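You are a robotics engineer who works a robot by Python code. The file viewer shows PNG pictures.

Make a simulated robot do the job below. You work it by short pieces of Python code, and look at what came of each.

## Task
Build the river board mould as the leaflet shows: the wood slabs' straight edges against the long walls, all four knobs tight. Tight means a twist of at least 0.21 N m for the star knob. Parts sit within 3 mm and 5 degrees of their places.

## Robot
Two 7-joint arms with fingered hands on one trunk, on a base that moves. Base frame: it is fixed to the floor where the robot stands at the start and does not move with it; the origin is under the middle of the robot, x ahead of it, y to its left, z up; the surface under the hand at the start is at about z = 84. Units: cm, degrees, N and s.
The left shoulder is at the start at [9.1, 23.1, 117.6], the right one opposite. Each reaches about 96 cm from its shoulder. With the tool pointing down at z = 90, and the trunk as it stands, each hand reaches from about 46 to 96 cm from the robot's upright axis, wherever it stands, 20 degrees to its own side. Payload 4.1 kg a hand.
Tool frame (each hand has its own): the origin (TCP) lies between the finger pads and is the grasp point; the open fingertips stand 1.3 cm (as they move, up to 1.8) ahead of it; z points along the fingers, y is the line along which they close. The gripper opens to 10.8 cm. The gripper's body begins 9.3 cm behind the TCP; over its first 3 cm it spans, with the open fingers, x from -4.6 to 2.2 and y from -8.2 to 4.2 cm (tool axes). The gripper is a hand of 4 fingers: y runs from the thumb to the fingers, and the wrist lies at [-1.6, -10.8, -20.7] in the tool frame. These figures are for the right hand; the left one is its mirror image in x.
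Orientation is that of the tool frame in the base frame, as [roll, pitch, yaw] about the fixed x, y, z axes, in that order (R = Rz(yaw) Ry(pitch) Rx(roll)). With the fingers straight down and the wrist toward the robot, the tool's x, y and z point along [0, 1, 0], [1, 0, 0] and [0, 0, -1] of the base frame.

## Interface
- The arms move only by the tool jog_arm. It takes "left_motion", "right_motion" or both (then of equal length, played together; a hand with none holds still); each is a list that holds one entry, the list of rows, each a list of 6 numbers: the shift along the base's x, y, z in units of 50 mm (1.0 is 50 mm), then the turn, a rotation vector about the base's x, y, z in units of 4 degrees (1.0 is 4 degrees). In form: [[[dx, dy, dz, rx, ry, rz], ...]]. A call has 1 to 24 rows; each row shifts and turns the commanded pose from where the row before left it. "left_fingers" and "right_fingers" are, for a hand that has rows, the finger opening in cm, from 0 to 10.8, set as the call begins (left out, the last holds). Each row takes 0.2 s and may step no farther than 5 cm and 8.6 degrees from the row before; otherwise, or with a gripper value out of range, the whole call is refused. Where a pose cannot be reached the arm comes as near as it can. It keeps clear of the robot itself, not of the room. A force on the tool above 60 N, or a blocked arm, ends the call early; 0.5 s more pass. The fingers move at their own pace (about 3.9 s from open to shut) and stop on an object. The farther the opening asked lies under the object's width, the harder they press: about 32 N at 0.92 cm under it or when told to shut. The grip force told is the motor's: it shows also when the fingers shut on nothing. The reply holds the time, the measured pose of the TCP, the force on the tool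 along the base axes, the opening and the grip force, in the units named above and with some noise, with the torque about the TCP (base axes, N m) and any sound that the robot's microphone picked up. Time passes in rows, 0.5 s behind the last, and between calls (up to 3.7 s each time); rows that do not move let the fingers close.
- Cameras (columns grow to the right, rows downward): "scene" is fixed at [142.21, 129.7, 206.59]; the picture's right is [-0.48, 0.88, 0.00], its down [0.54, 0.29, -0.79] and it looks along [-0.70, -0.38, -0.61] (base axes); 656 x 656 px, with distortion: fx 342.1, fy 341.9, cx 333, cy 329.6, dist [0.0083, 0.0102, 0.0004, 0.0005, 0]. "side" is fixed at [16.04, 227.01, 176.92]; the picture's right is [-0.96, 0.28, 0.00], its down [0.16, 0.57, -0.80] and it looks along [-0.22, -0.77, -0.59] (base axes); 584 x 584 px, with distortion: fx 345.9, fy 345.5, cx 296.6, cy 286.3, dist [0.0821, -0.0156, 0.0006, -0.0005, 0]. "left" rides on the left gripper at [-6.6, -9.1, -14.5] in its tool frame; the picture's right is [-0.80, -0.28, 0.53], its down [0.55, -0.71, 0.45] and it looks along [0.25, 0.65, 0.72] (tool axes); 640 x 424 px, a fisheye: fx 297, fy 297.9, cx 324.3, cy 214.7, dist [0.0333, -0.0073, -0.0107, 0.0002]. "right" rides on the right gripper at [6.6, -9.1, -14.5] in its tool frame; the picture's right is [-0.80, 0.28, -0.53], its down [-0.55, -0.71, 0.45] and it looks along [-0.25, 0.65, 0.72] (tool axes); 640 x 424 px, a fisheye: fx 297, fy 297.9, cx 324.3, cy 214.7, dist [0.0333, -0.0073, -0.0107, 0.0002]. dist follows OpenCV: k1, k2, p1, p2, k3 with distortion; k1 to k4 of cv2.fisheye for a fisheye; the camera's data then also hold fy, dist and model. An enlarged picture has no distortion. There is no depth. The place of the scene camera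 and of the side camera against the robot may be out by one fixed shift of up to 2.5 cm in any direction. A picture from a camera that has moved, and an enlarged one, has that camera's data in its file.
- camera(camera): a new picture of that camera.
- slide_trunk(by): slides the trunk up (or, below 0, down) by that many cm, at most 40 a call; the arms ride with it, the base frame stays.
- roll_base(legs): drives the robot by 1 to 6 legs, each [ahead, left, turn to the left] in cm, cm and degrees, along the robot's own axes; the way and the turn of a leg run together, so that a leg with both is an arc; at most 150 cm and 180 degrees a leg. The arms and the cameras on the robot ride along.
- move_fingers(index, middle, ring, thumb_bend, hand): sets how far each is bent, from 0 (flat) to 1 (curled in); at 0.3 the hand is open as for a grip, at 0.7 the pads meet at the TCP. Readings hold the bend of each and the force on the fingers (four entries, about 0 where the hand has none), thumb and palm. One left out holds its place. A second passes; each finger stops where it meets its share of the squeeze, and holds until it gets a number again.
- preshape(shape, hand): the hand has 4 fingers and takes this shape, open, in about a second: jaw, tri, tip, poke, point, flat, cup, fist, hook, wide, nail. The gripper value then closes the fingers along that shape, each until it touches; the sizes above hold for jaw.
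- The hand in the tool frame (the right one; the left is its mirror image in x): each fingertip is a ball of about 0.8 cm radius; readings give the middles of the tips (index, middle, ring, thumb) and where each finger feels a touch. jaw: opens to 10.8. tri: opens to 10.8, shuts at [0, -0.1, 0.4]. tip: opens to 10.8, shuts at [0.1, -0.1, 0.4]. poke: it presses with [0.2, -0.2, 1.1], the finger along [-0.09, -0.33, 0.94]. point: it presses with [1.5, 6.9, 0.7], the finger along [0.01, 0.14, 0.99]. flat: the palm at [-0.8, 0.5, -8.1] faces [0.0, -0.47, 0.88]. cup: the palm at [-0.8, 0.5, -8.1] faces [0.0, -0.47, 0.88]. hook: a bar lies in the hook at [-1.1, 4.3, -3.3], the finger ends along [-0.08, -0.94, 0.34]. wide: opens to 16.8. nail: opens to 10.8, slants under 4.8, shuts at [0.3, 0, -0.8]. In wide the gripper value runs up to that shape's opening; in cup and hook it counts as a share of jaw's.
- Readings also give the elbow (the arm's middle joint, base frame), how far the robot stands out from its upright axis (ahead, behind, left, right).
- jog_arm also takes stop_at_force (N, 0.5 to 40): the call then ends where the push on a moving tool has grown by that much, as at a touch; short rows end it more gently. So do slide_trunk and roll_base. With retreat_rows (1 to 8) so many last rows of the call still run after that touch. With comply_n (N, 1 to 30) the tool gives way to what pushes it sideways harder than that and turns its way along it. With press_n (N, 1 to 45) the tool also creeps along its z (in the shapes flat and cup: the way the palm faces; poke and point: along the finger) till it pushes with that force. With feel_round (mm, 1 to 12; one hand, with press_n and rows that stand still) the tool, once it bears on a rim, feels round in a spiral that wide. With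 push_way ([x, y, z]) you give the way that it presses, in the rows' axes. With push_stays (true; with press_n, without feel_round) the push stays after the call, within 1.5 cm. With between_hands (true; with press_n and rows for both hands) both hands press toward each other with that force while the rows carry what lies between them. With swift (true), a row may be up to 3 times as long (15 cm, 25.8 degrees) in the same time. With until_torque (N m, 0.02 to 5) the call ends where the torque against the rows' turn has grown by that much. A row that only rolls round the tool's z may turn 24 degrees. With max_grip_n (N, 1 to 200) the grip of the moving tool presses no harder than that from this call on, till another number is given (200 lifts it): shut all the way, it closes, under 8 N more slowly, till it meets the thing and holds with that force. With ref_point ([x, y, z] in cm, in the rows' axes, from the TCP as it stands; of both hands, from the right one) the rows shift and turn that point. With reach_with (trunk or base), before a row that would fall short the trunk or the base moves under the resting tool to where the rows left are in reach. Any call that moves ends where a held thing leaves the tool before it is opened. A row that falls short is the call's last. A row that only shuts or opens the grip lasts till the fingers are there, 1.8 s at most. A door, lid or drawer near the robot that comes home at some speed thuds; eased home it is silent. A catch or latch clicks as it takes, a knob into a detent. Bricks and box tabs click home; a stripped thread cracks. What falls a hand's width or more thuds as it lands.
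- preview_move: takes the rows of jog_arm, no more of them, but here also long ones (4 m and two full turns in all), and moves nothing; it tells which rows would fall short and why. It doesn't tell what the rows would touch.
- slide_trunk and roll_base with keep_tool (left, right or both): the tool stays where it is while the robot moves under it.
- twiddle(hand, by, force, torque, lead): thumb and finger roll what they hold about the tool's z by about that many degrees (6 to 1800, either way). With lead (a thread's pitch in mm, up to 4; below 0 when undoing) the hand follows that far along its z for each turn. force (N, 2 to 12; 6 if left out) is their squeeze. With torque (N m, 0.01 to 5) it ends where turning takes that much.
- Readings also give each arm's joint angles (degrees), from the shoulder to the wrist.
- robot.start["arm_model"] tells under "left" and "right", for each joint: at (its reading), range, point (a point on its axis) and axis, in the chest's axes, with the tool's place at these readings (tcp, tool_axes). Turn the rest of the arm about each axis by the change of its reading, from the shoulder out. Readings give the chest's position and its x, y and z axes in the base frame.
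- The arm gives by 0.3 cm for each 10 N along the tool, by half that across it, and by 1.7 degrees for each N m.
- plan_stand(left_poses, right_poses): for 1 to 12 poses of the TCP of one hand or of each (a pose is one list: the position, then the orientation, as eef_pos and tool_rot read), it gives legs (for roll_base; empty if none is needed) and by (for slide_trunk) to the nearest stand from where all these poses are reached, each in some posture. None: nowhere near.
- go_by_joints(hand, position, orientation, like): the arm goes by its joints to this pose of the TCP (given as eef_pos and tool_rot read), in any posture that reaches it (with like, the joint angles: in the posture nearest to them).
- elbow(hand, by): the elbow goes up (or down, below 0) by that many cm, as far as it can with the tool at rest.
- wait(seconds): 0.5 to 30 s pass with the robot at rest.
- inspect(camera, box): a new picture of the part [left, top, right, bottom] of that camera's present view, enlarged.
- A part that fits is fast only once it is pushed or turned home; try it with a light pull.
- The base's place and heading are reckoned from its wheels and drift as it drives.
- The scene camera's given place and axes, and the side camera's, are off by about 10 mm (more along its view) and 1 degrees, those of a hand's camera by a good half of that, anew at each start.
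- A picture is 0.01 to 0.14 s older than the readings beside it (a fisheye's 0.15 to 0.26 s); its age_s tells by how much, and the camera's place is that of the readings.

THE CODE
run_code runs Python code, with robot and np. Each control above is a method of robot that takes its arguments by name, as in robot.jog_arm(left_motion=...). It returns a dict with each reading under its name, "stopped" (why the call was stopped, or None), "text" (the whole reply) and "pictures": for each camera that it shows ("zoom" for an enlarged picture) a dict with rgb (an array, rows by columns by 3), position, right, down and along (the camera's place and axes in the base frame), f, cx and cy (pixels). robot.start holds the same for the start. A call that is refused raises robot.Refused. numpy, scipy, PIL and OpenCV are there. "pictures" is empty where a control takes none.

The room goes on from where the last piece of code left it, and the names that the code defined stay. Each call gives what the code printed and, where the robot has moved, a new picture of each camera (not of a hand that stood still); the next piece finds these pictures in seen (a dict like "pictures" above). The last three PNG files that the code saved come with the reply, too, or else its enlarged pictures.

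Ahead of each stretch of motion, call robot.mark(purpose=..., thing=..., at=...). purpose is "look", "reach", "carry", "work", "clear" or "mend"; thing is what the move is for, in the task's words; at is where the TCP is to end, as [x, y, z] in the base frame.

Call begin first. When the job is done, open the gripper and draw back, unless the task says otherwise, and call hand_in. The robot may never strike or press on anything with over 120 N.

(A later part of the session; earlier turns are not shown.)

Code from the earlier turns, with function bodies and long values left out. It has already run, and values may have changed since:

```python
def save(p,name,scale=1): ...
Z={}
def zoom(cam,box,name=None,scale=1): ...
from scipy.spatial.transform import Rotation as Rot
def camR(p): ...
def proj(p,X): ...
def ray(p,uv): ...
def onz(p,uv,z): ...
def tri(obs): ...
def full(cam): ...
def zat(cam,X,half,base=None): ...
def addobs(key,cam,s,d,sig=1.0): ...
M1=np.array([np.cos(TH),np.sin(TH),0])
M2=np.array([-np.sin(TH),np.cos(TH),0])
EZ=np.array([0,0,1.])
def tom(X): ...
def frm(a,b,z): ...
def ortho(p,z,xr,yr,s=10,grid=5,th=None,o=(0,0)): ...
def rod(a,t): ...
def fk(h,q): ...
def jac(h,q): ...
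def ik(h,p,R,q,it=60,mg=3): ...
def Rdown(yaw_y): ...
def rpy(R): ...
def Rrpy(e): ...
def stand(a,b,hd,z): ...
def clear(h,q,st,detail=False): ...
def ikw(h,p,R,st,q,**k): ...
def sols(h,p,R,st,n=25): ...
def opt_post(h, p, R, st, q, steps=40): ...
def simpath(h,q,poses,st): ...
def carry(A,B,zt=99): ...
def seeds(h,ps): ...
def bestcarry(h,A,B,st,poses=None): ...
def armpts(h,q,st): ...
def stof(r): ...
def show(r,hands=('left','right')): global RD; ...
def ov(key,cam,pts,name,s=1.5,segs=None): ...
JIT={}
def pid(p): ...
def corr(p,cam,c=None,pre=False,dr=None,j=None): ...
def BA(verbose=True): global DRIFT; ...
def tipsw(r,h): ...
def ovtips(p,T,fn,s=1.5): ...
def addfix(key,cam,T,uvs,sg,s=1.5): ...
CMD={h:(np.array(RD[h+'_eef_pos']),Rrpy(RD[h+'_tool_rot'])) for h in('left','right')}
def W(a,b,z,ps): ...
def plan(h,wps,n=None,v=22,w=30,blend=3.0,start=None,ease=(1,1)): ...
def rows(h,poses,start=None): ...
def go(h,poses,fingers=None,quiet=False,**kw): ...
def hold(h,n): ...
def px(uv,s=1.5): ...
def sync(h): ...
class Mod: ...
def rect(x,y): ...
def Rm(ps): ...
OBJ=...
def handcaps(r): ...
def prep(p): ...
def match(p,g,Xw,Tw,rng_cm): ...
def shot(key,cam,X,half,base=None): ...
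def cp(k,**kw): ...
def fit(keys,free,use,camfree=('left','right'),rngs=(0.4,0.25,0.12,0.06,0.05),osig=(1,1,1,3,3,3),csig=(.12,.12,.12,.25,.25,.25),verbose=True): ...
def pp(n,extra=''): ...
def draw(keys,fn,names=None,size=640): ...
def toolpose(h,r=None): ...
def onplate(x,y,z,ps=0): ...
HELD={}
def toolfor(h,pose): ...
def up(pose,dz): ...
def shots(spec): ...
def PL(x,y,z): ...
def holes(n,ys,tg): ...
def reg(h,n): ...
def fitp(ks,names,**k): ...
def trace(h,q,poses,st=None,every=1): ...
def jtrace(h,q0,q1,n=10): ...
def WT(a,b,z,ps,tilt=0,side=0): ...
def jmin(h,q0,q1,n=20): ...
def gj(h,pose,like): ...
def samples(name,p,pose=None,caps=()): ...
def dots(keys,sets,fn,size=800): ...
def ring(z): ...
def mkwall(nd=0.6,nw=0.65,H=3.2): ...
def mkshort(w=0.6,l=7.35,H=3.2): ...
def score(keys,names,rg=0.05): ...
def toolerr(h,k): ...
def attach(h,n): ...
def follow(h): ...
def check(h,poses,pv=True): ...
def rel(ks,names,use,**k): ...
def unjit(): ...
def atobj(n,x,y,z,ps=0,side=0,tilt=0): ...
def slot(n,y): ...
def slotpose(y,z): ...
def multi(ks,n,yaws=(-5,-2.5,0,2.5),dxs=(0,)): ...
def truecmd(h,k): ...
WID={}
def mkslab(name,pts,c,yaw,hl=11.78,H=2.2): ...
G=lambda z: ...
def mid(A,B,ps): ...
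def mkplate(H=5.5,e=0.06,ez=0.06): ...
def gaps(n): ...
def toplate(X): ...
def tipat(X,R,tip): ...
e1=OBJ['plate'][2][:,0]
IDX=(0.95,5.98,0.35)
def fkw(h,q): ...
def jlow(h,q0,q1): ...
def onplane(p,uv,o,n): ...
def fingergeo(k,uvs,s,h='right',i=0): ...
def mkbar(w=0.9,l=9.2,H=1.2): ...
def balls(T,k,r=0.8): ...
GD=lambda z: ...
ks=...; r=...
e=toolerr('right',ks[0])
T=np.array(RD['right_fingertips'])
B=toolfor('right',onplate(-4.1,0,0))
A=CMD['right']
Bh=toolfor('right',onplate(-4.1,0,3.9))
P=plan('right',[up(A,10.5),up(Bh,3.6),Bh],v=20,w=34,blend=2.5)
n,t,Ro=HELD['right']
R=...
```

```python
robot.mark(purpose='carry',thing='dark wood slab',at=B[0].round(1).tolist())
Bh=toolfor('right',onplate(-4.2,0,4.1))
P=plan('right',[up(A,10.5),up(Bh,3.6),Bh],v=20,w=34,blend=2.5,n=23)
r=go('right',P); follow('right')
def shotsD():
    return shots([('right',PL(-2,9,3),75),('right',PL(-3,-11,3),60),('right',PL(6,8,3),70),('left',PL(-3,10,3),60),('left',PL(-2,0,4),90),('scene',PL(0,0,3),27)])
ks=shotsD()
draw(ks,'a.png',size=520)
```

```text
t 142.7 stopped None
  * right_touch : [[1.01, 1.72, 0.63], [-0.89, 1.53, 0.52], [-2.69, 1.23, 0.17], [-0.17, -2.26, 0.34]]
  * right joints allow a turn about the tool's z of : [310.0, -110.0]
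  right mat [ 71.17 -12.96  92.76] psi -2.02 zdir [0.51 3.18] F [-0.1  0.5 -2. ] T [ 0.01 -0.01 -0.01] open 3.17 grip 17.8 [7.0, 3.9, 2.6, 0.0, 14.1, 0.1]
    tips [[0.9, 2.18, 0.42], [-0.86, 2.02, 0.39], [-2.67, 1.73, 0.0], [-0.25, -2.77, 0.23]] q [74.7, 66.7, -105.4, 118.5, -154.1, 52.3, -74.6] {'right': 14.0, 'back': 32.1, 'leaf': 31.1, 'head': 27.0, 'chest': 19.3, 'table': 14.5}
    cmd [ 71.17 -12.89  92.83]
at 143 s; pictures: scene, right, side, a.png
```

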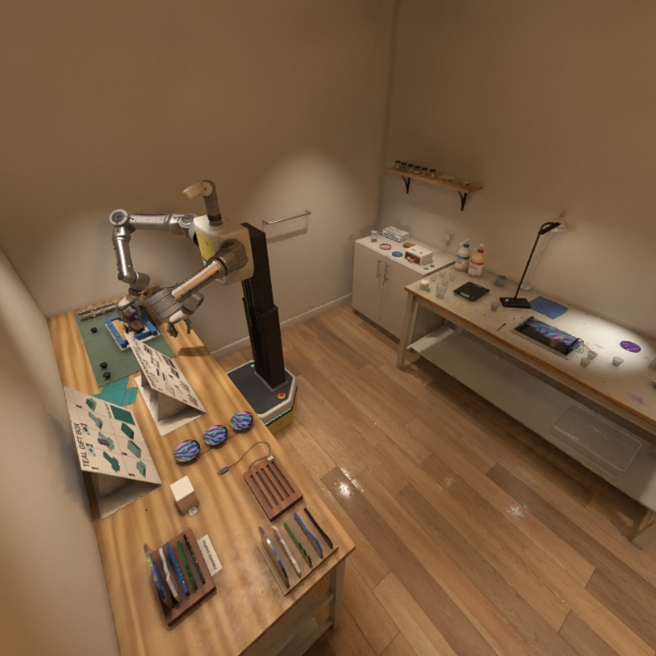

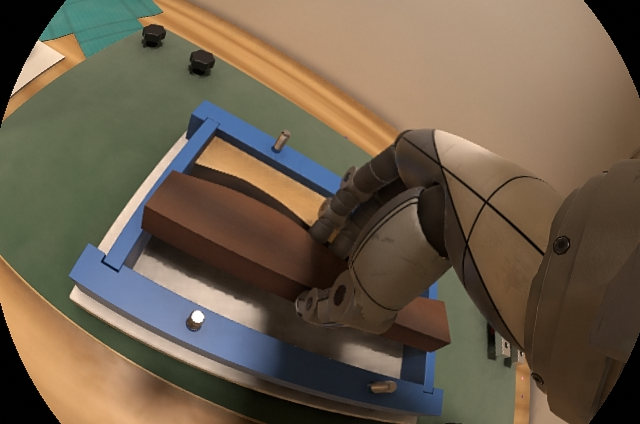

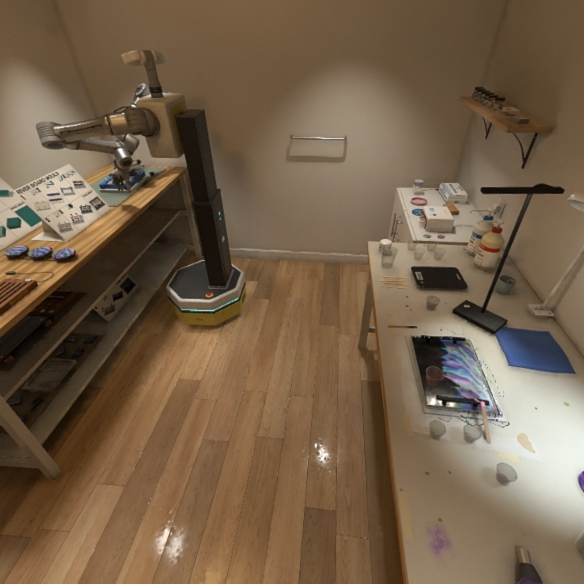

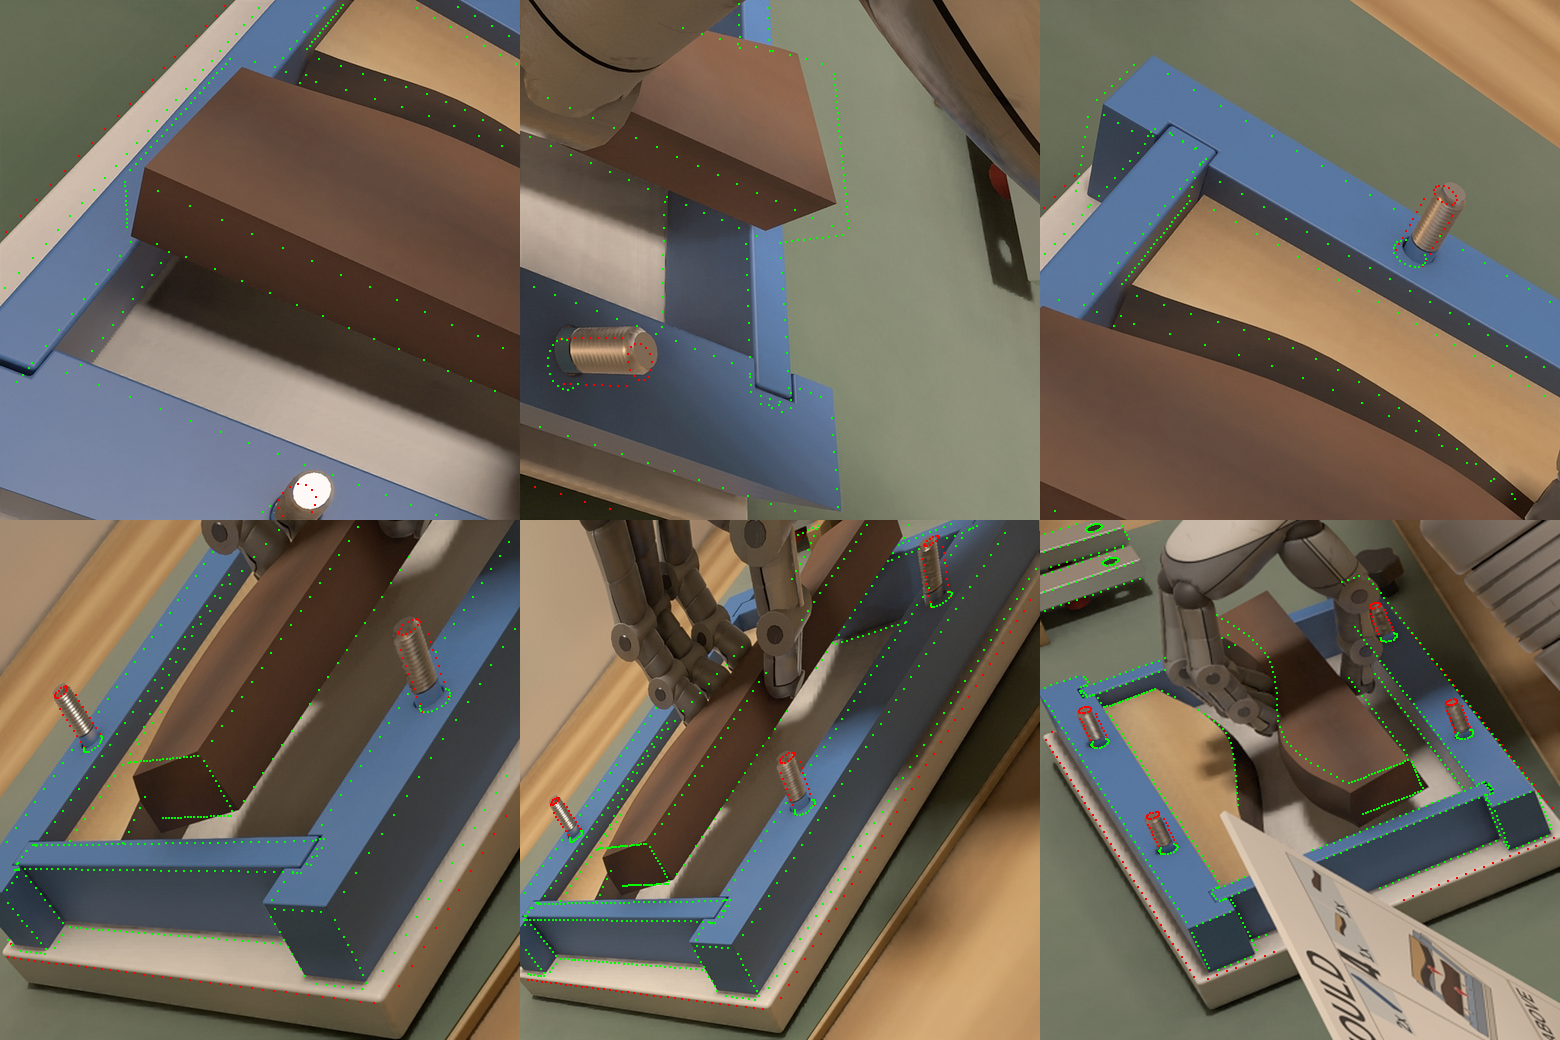

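```python
OBJ['D'][2]=OBJ['D'][2]@rod(np.array([0,1.,0]),np.radians(11))
i=pid(Z[ks[0]]); Rc=camR(Z[ks[0]]); JIT[i]=np.r_[Rc.T@(M1*0.3-M2*0.1),0,0,0]
ALL=['A','B','SF','SN','L']
rel(ks,['D'],ALL,osig=(1,1,1,3,6,3),csig=(.3,.3,.3,.5,.5,.5))
rel(ks,['D'],ALL,osig=(1,1,1,3,6,3),csig=(.3,.3,.3,.5,.5,.5),rngs=(.2,.1,.05))
gaps('D'); e=toolerr('right',ks[0]); print(tom(e[0]),tom(e[1]))
print(toplate(tipsw(RD,'right')+e[0]))
draw(ks,'a.png',size=520)
```

```text
ri327/D 56 0.49; ri327/plate 33 2.09; ri327/A 26 1.87; ri327/SN 52 0.64; ri327/L 30 0.76; ri328/D 68 0.20; ri328/plate 38 1.44; ri328/A 60 1.29; ri328/SF 38 1.00; ri329/D 14 2.31; ri329/plate 36 0.36; ri329/B 79 0.41; ri329/SN 36 0.50; ri329/L 59 1.06; le330/D 50 0.77; le330/plate 58 0.43; le330/A 99 0.53; le330/B 97 0.54; le330/SN 115 0.54; le330/L 29 0.09; le331/D 147 1.12; le331/plate 132 0.67; le331/A 178 0.70; le331/B 91 0.32; le331/SF 26 0.52; le331/SN 118 0.33; le331/L 29 0.34; sc332/D 94 1.08; sc332/plate 195 0.68; sc332/A 186 0.25; sc332/B 167 0.15; sc332/SF 29 0.13; sc332/SN 88 0.28; sc332/L 41 0.30; 
D mat [ 68.5  -13.43  91.13] [ 0.93 10.65  4.56] | on plate [-4.41  0.25  4.11] [ 0.88 10.63  1.25] sd [0.01 0.01 0.01 0.03 0.18 0.04]
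cam [-0.01  0.2  -0.35 -0.17  0.07  0.16]
cam [-0.17  0.12 -0.2  -0.03 -0.03 -0.08]
cam [ 0.02  0.18  0.32  0.06 -0.02  0.01]
ri327/D 58 0.77; ri327/plate 33 2.17; ri327/A 26 0.46; ri327/SN 52 0.72; ri327/L 30 0.85; ri328/D 67 0.19; ri328/plate 38 2.72; ri328/A 62 0.42; ri328/SF 38 0.67; ri329/D 14 2.40; ri329/plate 36 0.38; ri329/B 78 0.42; ri329/SN 37 0.57; ri329/L 59 1.10; le330/D 70 0.93; le330/plate 58 0.46; le330/A 100 0.55; le330/B 97 0.57; le330/SN 113 0.52; le330/L 29 0.11; le331/D 150 1.05; le331/plate 131 0.69; le331/A 177 0.72; le331/B 91 0.29; le331/SF 26 0.58; le331/SN 118 0.33; le331/L 29 0.32; sc332/D 76 0.72; sc332/plate 194 0.65; sc332/A 186 0.27; sc332/B 166 0.17; sc332/SF 29 0.11; sc332/SN 88 0.29; sc332/L 41 0.26; 
D mat [ 68.47 -13.43  91.14] [ 0.93 10.54  4.59] | on plate [-4.44  0.25  4.13] [ 0.88 10.52  1.27] sd [0.01 0.01 0.01 0.03 0.18 0.04]
cam [-0.02  0.2  -0.36 -0.17  0.08  0.18]
cam [-0.21  0.17 -0.23  0.07  0.07 -0.07]
cam [-0.01  0.21  0.34  0.07 -0.02  0.01]
SN x-4.67 gap -0.175 z 4.30 | SN x-0.80 gap -0.239 z 3.58 | SF x-4.22 gap 0.368 z 3.95 | SF x0.21 gap 0.456 z 3.13
[-0.3   0.13 -0.  ] [-0.08 -0.08  0.05]
[[ 0.25  1.44  5.39]
 [-0.07 -0.3   5.32]
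 [-0.53 -2.09  5.61]
 [-4.79  0.74  5.48]]
at 143 s; pictures: a.png
```

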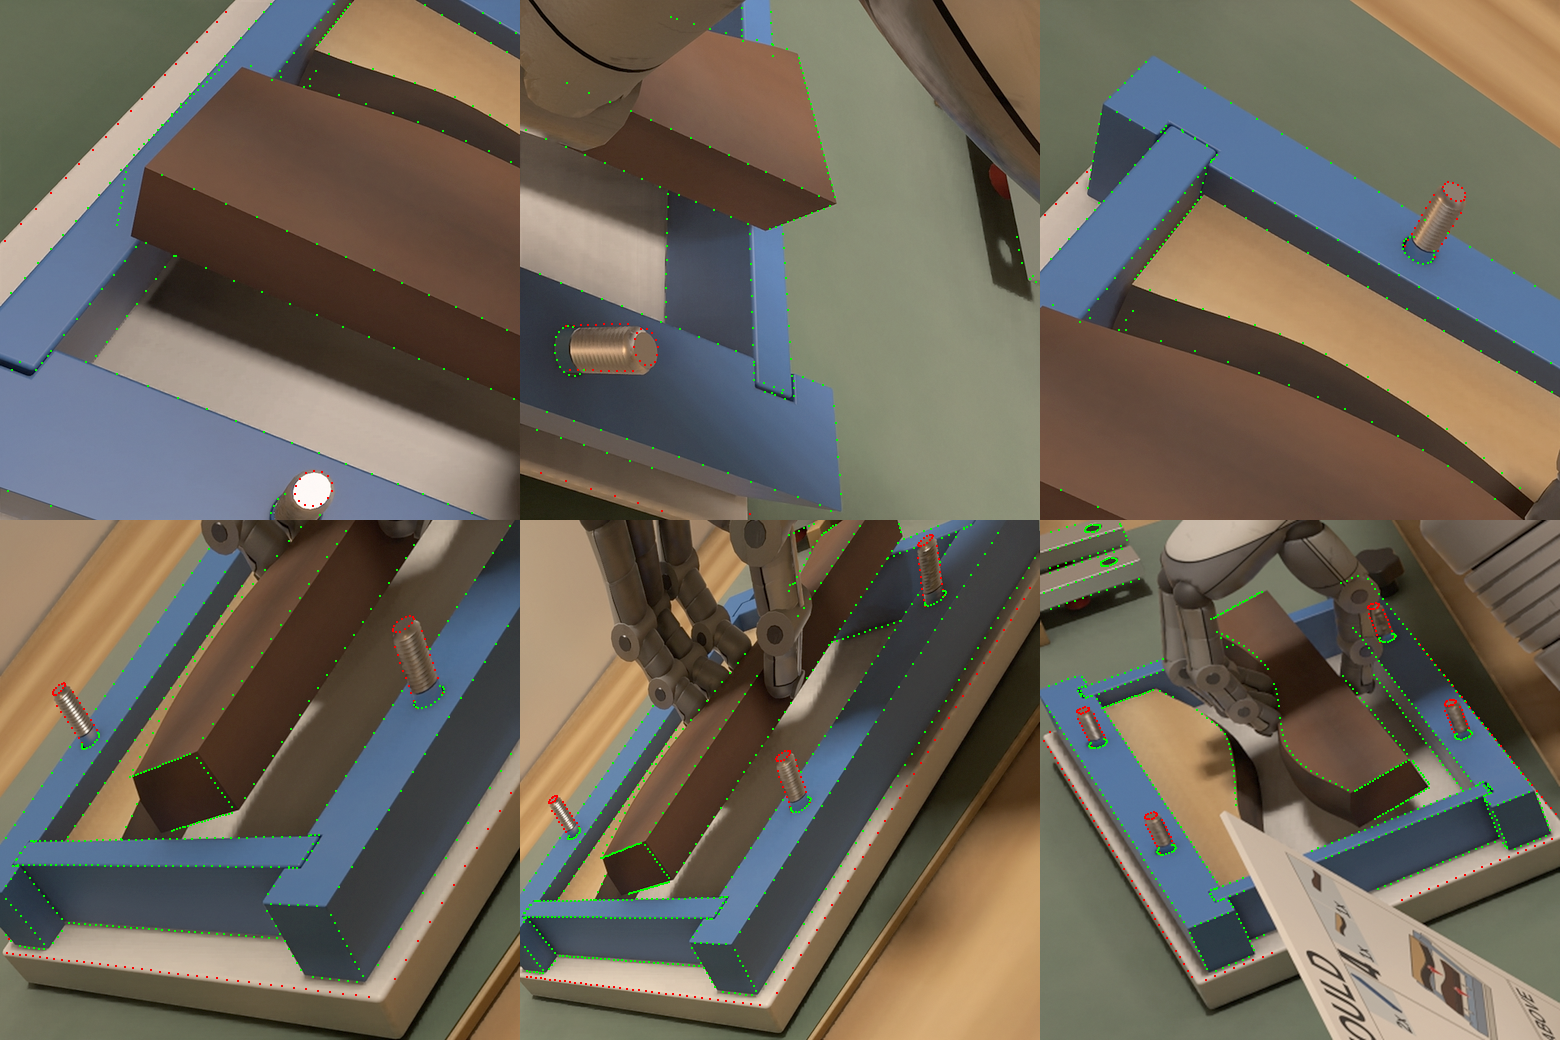

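```python
def multi2(ks,n,starts,osig=(1,1,1,3,6,3)):
    t0,R0=OBJ[n][1].copy(),OBJ[n][2].copy(); res=[]
    for d in starts:
        d=np.array(d,float); OBJ[n][1]=t0+R0@d[:3]; OBJ[n][2]=R0@Rot.from_rotvec(np.radians(d[3:])).as_matrix()
        fit(ks,[n],[],camfree=(),verbose=False,rngs=(.25,.15,.1,.05),osig=osig); res.append((score(ks,[n]),OBJ[n][1].copy(),OBJ[n][2].copy())); pp(n,str(res[-1][0]))
    b=min(res,key=lambda x:x[0]); OBJ[n][1],OBJ[n][2]=b[1],b[2]
multi2(ks,'D',[(0,-.3,0,-.9,0,0),(0,-.3,-.1,-.9,3,0),(0,-.35,0.1,0,4,-.5),(0.1,-.35,.1,-1.5,4,-.8)])
rel(ks,['D'],ALL,osig=(1,1,1,3,6,3),csig=(.3,.3,.3,.5,.5,.5),rngs=(.12,.08,.05))
gaps('D'); e=toolerr('right',ks[0]); print(tom(e[0]),tom(e[1]))
print(toplate(tipsw(RD,'right')+e[0]))
draw(ks,'a.png',size=520)
```

```text
D mat [ 68.57 -13.66  90.98] [ 1.01 10.62  4.63] | on plate [-4.36  0.02  3.97] [ 0.96 10.6   1.32] 0.554
D mat [ 68.57 -13.66  90.98] [ 1.01 10.62  4.63] | on plate [-4.36  0.02  3.97] [ 0.96 10.6   1.32] 0.554
D mat [ 68.57 -13.66  90.98] [ 1.01 10.62  4.63] | on plate [-4.36  0.02  3.97] [ 0.96 10.6   1.32] 0.554
D mat [ 68.57 -13.66  90.98] [ 1.01 10.62  4.63] | on plate [-4.36  0.02  3.97] [ 0.96 10.6   1.32] 0.553
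ri327/D 67 0.09; ri327/plate 33 2.21; ri327/A 26 0.94; ri327/B 3 0.08; ri327/SN 55 0.42; ri327/L 30 0.71; ri328/D 66 0.06; ri328/plate 38 2.55; ri328/A 60 0.42; ri328/SF 38 0.45; ri329/D 18 0.57; ri329/plate 36 0.39; ri329/B 78 0.47; ri329/SN 36 0.67; ri329/L 59 1.02; le330/D 111 0.19; le330/plate 58 0.47; le330/A 99 0.50; le330/B 97 0.55; le330/SN 112 0.40; le330/L 29 0.21; le331/D 160 0.48; le331/plate 131 0.92; le331/A 179 0.53; le331/B 92 0.34; le331/SF 26 0.46; le331/SN 119 0.36; le331/L 29 0.25; sc332/D 123 0.28; sc332/plate 191 0.68; sc332/A 184 0.27; sc332/B 166 0.18; sc332/SF 29 0.12; sc332/SN 88 0.23; sc332/L 42 0.29; 
D mat [ 68.57 -13.65  90.99] [ 0.99 10.65  4.62] | on plate [-4.36  0.03  3.97] [ 0.94 10.64  1.31] sd [0.01 0.   0.01 0.03 0.14 0.03]
cam [ 0.    0.19 -0.35 -0.17  0.03  0.21]
cam [-0.21  0.14 -0.23  0.    0.07 -0.08]
cam [-0.05  0.22  0.33  0.08 -0.01 -0.  ]
SN x-4.59 gap 0.051 z 4.16 | SN x-0.72 gap -0.015 z 3.44 | SF x-4.12 gap 0.148 z 3.78 | SF x0.30 gap 0.238 z 2.95
[-0.29  0.14  0.01] [-0.1  -0.02  0.03]
[[ 0.26  1.44  5.4 ]
 [-0.07 -0.29  5.33]
 [-0.53 -2.09  5.62]
 [-4.78  0.75  5.49]]
at 143 s; pictures: a.png
```

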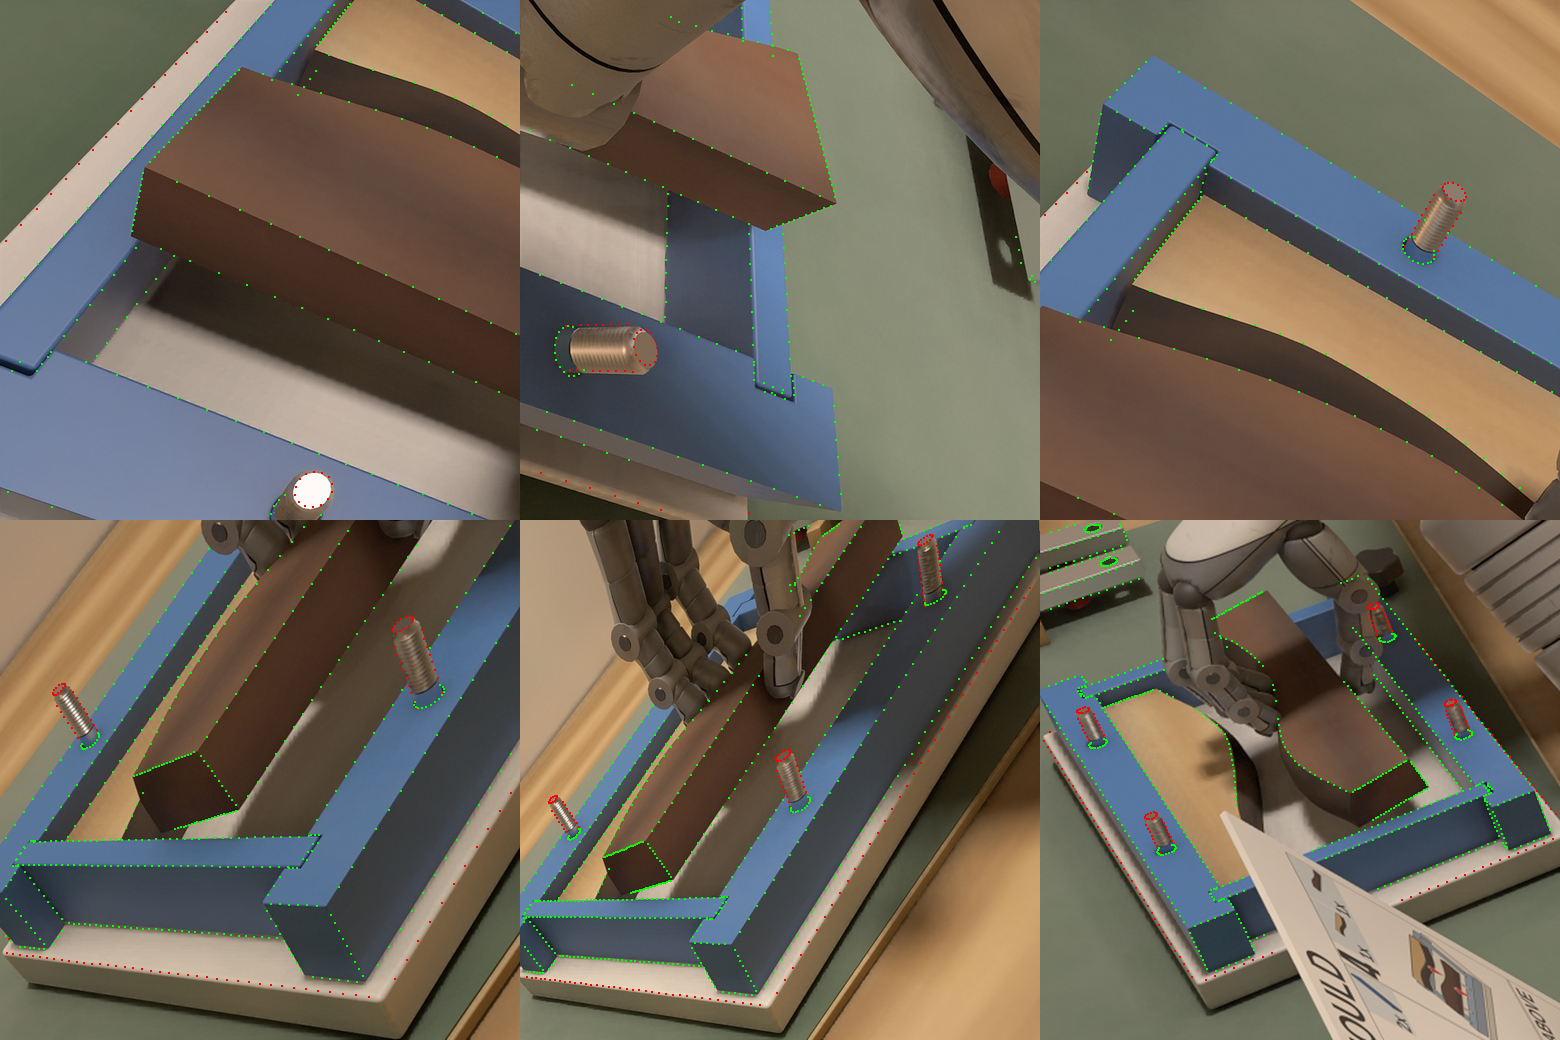

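```python
truecmd('right',ks[0]); attach('right','D')
def pitched(x,y,z,ps,pt):
    t,R=onplate(x,y,z,ps); return t,R@rod(np.array([0,1.,0]),np.radians(pt))
W1=toolfor('right',pitched(-4.1,-0.03,3.8,0.2,6)); W2=toolfor('right',pitched(-4.0,-0.03,2.4,0.2,3)); W3=toolfor('right',pitched(-4.0,-0.03,-0.3,0.2,3))
P=plan('right',[W1,W2,W3],v=3,w=9,blend=0.2)
if check('right',P):
    r=go('right',P,stop_at_force=5); follow('right')
    ks=shotsD()
    rel(ks,['D'],ALL,osig=(1,1,1,3,6,3),csig=(.3,.3,.3,.5,.5,.5))
    gaps('D'); e=toolerr('right',ks[0]); print(tom(e[0]),tom(e[1]))
    print(toplate(tipsw(RD,'right')+e[0]))
    draw(ks,'a.png',size=520)
```

```text
tool true [ 70.88 -12.82  92.77]
n 13 max step 0.56 cm 1.68 deg sim q [  18.   58.  -40.  117. -164.   61. -114.] clear 8.7 margin 0 err 0.02 dq 18
t 145.8 stopped stopped in row 13 (right hand): the force on the tool changed by as much as was asked; the commanded pose now lies on the row's line, as far along as the tool got
  * right_touch : [[1.09, 1.7, 0.61], [-0.91, 1.48, 0.59], [-2.78, 1.36, 0.17], [-0.25, -2.2, 0.48]]
  * right joints allow a turn about the tool's z of : [0.0, -50.0]
  * stopped in row 13 (right hand) : the force on the tool changed by as much as was asked; the commanded pose now lies on the row's line, as far along as the tool got
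  right mat [ 71.32 -13.16  89.41] psi -2.84 zdir [8.1  2.73] F [-0.12  0.28  0.2 ] T [-0.01 -0.07  0.02] open 3.26 grip 18.3 [8.0, 3.8, 3.6, 0.1, 14.4, 0.1]
    tips [[0.9, 2.18, 0.42], [-0.86, 2.02, 0.39], [-2.67, 1.73, 0.0], [-0.25, -2.77, 0.23]] q [22.0, 60.8, -45.2, 117.8, -163.7, 60.7, -109.7] {'right': 9.9, 'back': 32.6, 'leaf': 30.7, 'head': 34.1, 'chest': 20.4, 'table': 9.4}
    cmd [ 71.32 -13.16  89.41]
ri333/D 72 0.21; ri333/plate 20 1.59; ri333/A 8 0.45; ri333/B 6 0.21; ri333/SN 65 0.64; ri333/L 37 1.12; ri334/D 60 0.25; ri334/plate 32 0.39; ri334/A 39 1.56; ri334/SF 65 0.54; ri335/D 12 0.75; ri335/plate 28 0.98; ri335/B 76 0.80; ri335/SN 40 1.07; ri335/L 55 1.15; le336/D 38 0.45; le336/plate 80 1.40; le336/A 104 0.47; le336/B 87 0.62; le336/SN 114 0.67; le336/L 41 0.30; le337/D 87 0.40; le337/plate 155 1.02; le337/A 177 0.63; le337/B 79 0.35; le337/SF 39 0.70; le337/SN 116 0.33; le337/L 41 0.35; sc338/D 57 1.02; sc338/plate 184 0.72; sc338/A 159 0.33; sc338/B 167 0.17; sc338/SF 35 0.20; sc338/SN 88 0.48; sc338/L 31 0.16; 
D mat [ 69.15 -13.93  87.19] [0.58 2.44 4.2 ] | on plate [-3.79 -0.29  0.18] [0.53 2.42 0.89] sd [0.01 0.01 0.01 0.07 0.17 0.07]
cam [ 0.4   0.07 -0.38 -0.2  -0.16  0.1 ]
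cam [ 0.01  0.24 -0.21  0.27 -0.07 -0.1 ]
cam [-0.29 -0.09  0.24  0.03  0.05 -0.08]
SN x-3.97 gap 0.394 z 0.29 | SN x-0.03 gap 0.351 z 0.12 | SF x-3.61 gap -0.067 z 0.07 | SF x0.89 gap -0.027 z -0.12
[-0.25 -0.02  0.03] [ 0.02 -0.16  0.24]
[[ 0.47  1.04  2.35]
 [ 0.13 -0.69  2.27]
 [-0.39 -2.48  2.52]
 [-4.55  0.41  1.79]]
at 146 s; pictures: scene, right, side, a.png
```

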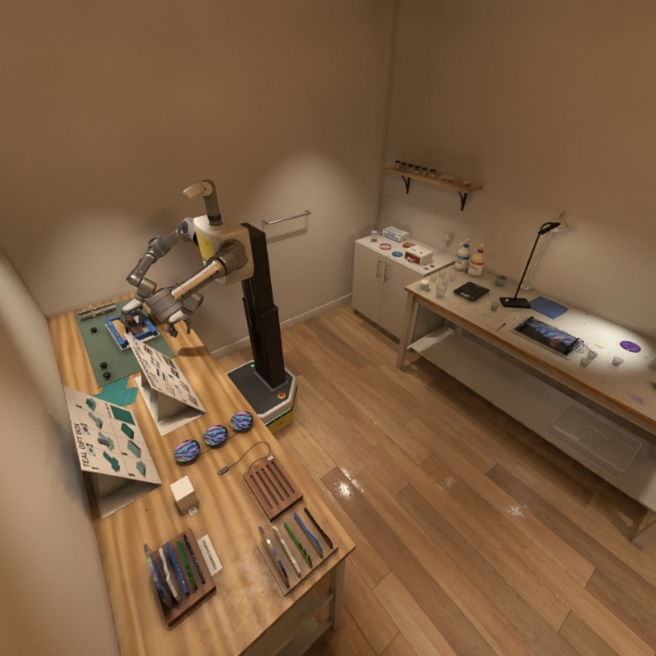

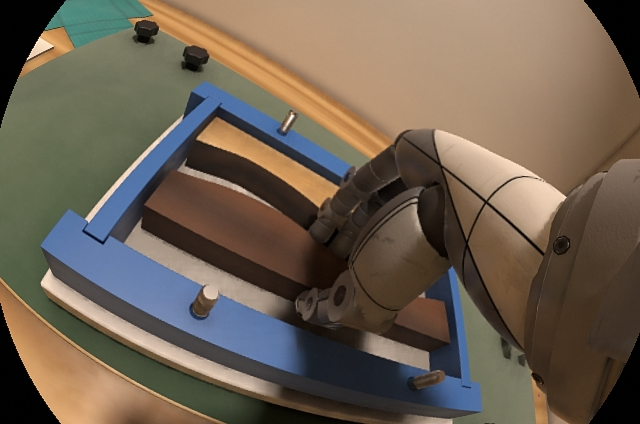

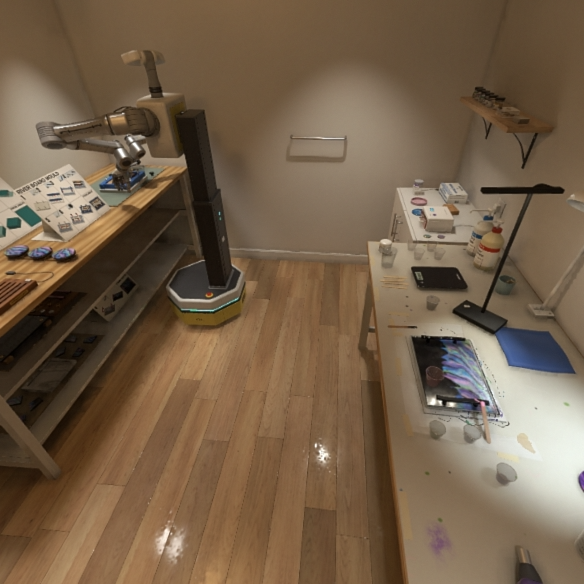

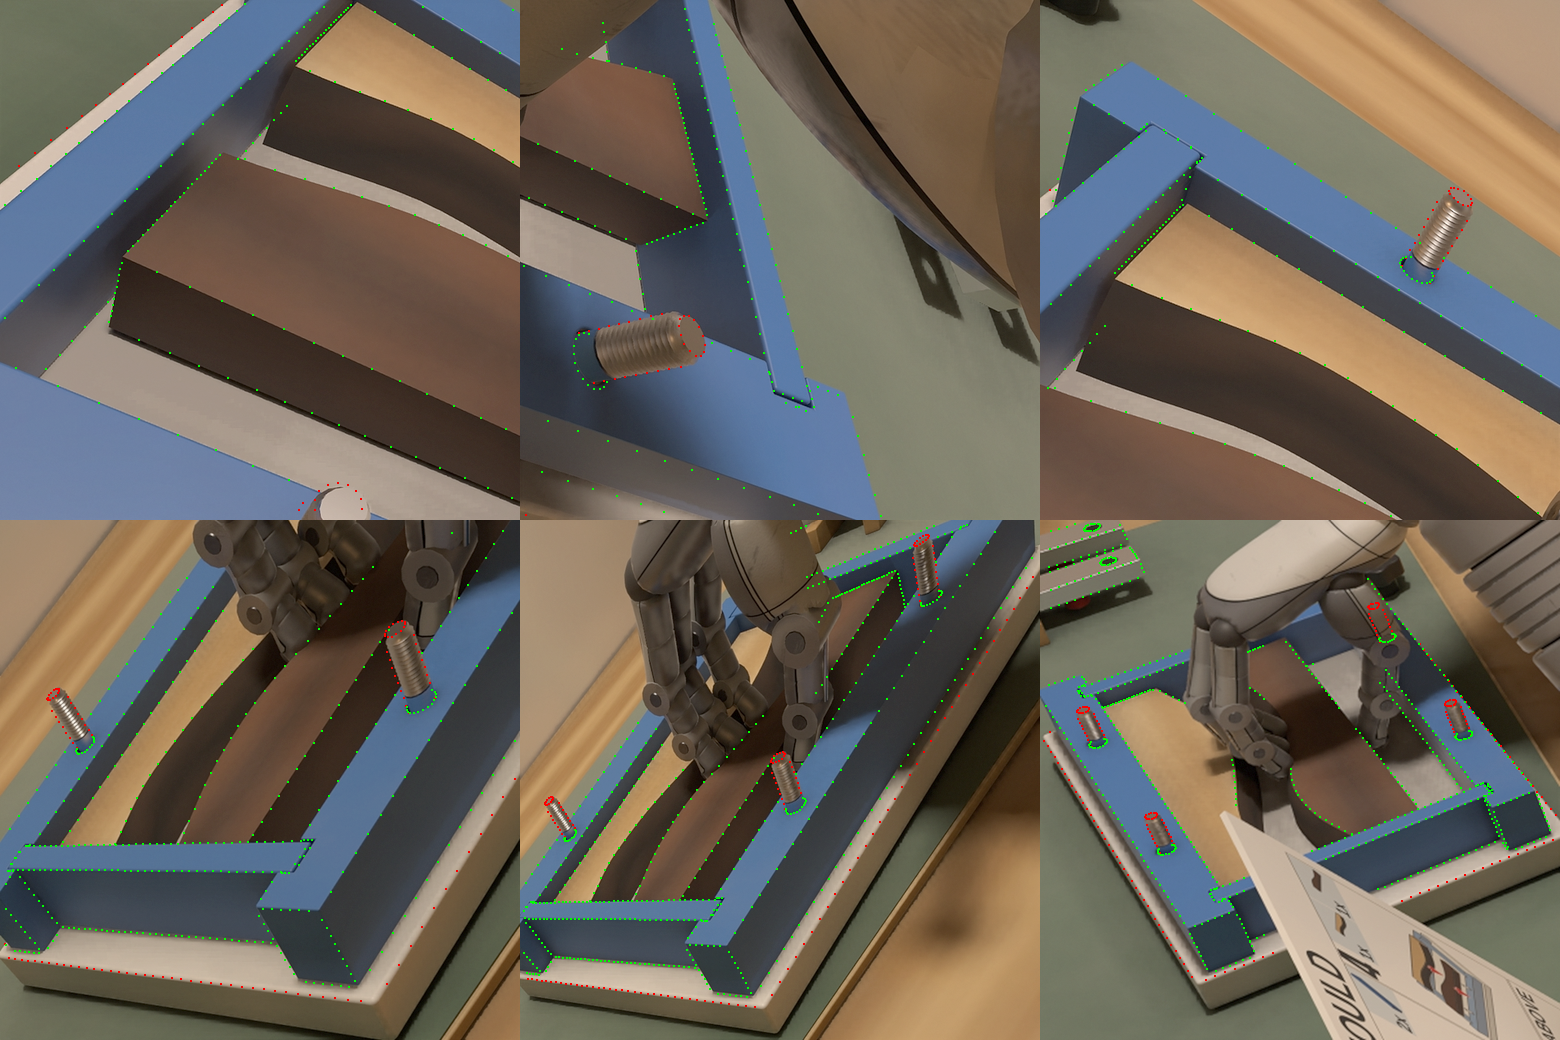

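```python
truecmd('right',ks[0])
A=CMD['right']
Rp=WT(0,0,0,3.3-12,-14,3)[1]
TP=np.array([(0.95,5.98,0.35),(-1,6.05,0.38),(-2.83,6.05,0.02),(-0.68,-5.95,0.2)])
xi=-3.83+WID['D'](2.2)+1.35
P1=tipat(PL(xi,1.9,3.9),Rp,IDX); P2=tipat(PL(xi,1.9,1.35),Rp,IDX); P3=tipat(PL(-6.85+WID['D'](2.2)+0.7,2.1,1.35),Rp,IDX)
for Q in (P1,P2,P3): print(toplate(Q[0]+TP@Q[1].T).round(2).tolist(),toplate(Q[0]))
print(toplate(A[0]))
P=plan('right',[up(A,2.6),P1,P2],v=8,w=22,blend=0.8)
q=trace('right',np.array(RD['right_joint angles']),P,every=2)
q=trace('right',q,plan('right',[P3],v=2.5,start=P2),every=3)
Gb=lambda n,z,y=0.5: atobj(n,0,y,z,0,3)
PP=plan('right',[up(P3,7),Gb('b1',9),Gb('b1',4)],start=P3)
q=trace('right',q,PP,every=2)
print(LIM if 'LIM' in globals() else [j['range'] for j in robot.start['arm_model']['right']['joints']])
```

```text
tool true [ 71.08 -13.18  89.44]
[[1.67, 1.9, 3.9], [1.3, -0.01, 3.76], [0.97, -1.83, 4.01], [-9.98, 2.71, 6.84]] [-4.14  2.15  5.64]
[[1.67, 1.9, 1.35], [1.3, -0.01, 1.21], [0.97, -1.83, 1.46], [-9.98, 2.71, 4.29]] [-4.14  2.15  3.09]
[[-2.0, 2.1, 1.35], [-2.37, 0.19, 1.21], [-2.7, -1.63, 1.46], [-13.65, 2.91, 4.29]] [-7.81  2.35  3.09]
[-1.83  0.36  2.42]
   [ 71. -13.  90.] [  22.   61.  -45.  118. -164.   61. -110.] 0.0 9.4
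   [ 71. -13.  92.] [  23.   62.  -44.  120. -161.   63. -110.] 0.0 9.4
   [ 70. -13.  92.] [  26.   62.  -45.  118. -151.   67. -112.] 0.0 9.8
   [ 69. -12.  92.] [  30.   61.  -45.  115. -142.   72. -114.] 0.0 10.5
   [ 69. -12.  92.] [  31.   60.  -45.  112. -136.   75. -115.] 0.0 11.3
   [ 69. -12.  90.] [  30.   58.  -46.  110. -138.   73. -116.] 0.0 11.7
   [ 69. -12.  90.] [  30.   58.  -46.  110. -138.   73. -116.] 0.0 11.7
   [ 69. -12.  90.] [  30.   59.  -46.  110. -138.   73. -116.] 0.0 11.6
   [ 67. -12.  90.] [  29.   59.  -46.  112. -138.   73. -114.] 0.0 11.3
   [ 66. -12.  90.] [  28.   60.  -46.  114. -139.   74. -113.] 0.0 10.9
   [ 65. -12.  90.] [  28.   60.  -46.  116. -140.   74. -112.] 0.0 10.6
   [ 65. -12.  90.] [  27.   61.  -46.  116. -140.   74. -112.] 0.0 10.5
   [ 65. -12.  90.] [  28.   61.  -46.  116. -139.   74. -112.] 0.0 10.5
   [ 65. -12.  96.] [  31.   64.  -43.  121. -134.   79. -111.] 0.0 9.6
   [ 68. -16.  97.] [  30.   67.  -40.  118. -134.   81. -106.] 0.0 8.6
   [ 71. -21.  97.] [  30.   68.  -38.  112. -136.   82. -100.] 0.0 8.2
   [ 74. -26.  96.] [  30.   67.  -37.  105. -138.   84.  -95.] 0.0 8.3
   [ 77. -31.  96.] [  32.   66.  -36.   96. -140.   86.  -91.] 0.0 8.8
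   [ 80. -36.  96.] [  34.   64.  -35.   85. -143.   88.  -87.] 0.0 9.9
   [ 83. -42.  95.] [  38.   60.  -35.   72. -147.   88.  -85.] 0.0 11.7
   [ 85. -44.  91.] [  40.   55.  -35.   60. -151.   84.  -83.] 0.0 9.9
   [ 85. -44.  90.] [  40.   54.  -35.   58. -151.   83.  -83.] 0.0 9.9
Traceback (most recent call last):
  File "code90", line 16, in <module>
    print(LIM if 'LIM' in globals() else [j['range'] for j in robot.start['arm_model']['right']['joints']])
                                                              ~~~~~~~~~~~~~~~~~~~~~~~~~~~~~~~~~^^^^^^^^^^
KeyError: 'joints'
at 146 s; pictures: none, as the robot has not moved
```

```python
robot.mark(purpose='reach',thing='bark edge of the dark wood slab',at=P2[0].round(1).tolist())
A1=(A[0]-e1*0.15,A[1]); U=(A[0]+EZ*2.9-e1*0.2,Rot.from_rotvec(0.25*Rot.from_matrix(Rp@A[1].T).as_rotvec()).as_matrix()@A[1])
P=[A,A,A1]+plan('right',[U],v=9,start=A1,ease=(1,0),n=4)
r=go('right',P,fingers=4.4)
if not r['stopped']:
    P=plan('right',[P1],n=9,ease=(0,1))
    r=go('right',P,fingers=10.5)
    ks=shotsD()
    rel(ks,['D'],ALL,osig=(1,1,1,3,6,3),csig=(.3,.3,.3,.5,.5,.5))
    gaps('D'); e=toolerr('right',ks[0]); print(tom(e[0]),tom(e[1]))
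    print(toplate(tipsw(RD,'right')+e[0]))
    draw(ks,'a.png',size=520)
```

```text
t 148.5 stopped None
  * right joints allow a turn about the tool's z of : [350.0, -40.0]
  right mat [ 71.07 -13.17  92.18] psi -4.24 zdir [2.72 3.01] F [0.35 0.47 0.1 ] T [0.01 0.01 0.  ] open 4.41 grip 0.0 [0.0, 0.1, 0.1, 0.1, 0.0, 0.1]
    tips [[0.9, 2.86, 0.46], [-0.9, 2.85, 0.35], [-2.69, 3.01, -0.11], [-0.34, -3.09, 0.3]] q [26.2, 62.9, -44.5, 118.6, -153.2, 65.6, -111.6] {'right': 9.6, 'back': 32.6, 'leaf': 31.0, 'head': 33.6, 'chest': 20.7, 'table': 13.5}
    cmd [ 70.88 -13.19  92.34]
t 150.8 stopped None
  * right joints allow a turn about the tool's z of : [310.0, -40.0]
  right mat [ 68.86 -11.47  92.64] psi -8.40 zdir [-13.35   4.89] F [ 1.1 -0.3 -0.2] T [-0.   -0.02  0.03] open 10.33 grip 0.2 [0.0, 0.0, 0.0, 0.0, 0.0, 0.1]
    tips [[0.78, 5.96, 0.38], [-1.0, 6.02, 0.43], [-2.76, 6.14, 0.02], [-0.8, -5.98, 0.25]] q [32.5, 60.1, -45.8, 112.3, -135.2, 75.2, -115.0] {'right': 11.3, 'back': 33.5, 'leaf': 28.6, 'head': 32.8, 'chest': 19.8, 'table': 16.3}
    cmd [ 68.66 -11.53  92.66]
ri339/D 77 0.25; ri339/plate 18 2.77; ri339/A 24 0.75; ri339/SN 79 0.53; ri339/L 13 1.63; ri340/D 42 0.06; ri340/plate 41 0.17; ri340/A 54 1.40; ri340/SF 46 0.74; ri341/D 19 0.76; ri341/plate 23 2.02; ri341/B 67 0.41; ri341/SN 52 0.52; ri341/L 50 1.22; le342/D 47 0.20; le342/plate 97 0.97; le342/A 101 0.30; le342/B 83 0.59; le342/SN 110 0.51; le342/L 42 0.20; le343/D 84 0.14; le343/plate 152 0.66; le343/A 169 0.43; le343/B 95 0.41; le343/SF 38 0.33; le343/SN 117 0.33; le343/L 75 0.17; sc344/D 95 0.18; sc344/plate 186 0.69; sc344/A 176 0.47; sc344/B 168 0.29; sc344/SF 64 0.25; sc344/SN 88 0.42; sc344/L 31 0.05; 
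D mat [ 69.04 -13.83  86.97] [ 0.26 -0.12  3.99] | on plate [-3.89 -0.18 -0.05] [ 0.21 -0.13  0.69] sd [0.01 0.01 0.01 0.06 0.23 0.04]
cam [ 0.01 -0.01 -0.1  -0.24  0.21  0.15]
cam [-0.09  0.27 -0.19  0.09  0.14 -0.01]
cam [-0.57  0.17  0.79  0.07  0.04 -0.01]
SN x-4.03 gap 0.287 z -0.00 | SN x-0.10 gap 0.256 z 0.01 | SF x-3.75 gap 0.045 z -0.09 | SF x0.75 gap 0.065 z -0.08
[-0.3  -0.    0.07] [-0.1  -0.13  0.01]
[[  1.5    1.83   3.92]
 [  1.16   0.08   3.77]
 [  0.99  -1.7    4.05]
 [-10.15   2.62   6.87]]
at 151 s; pictures: scene, right, side, a.png
```

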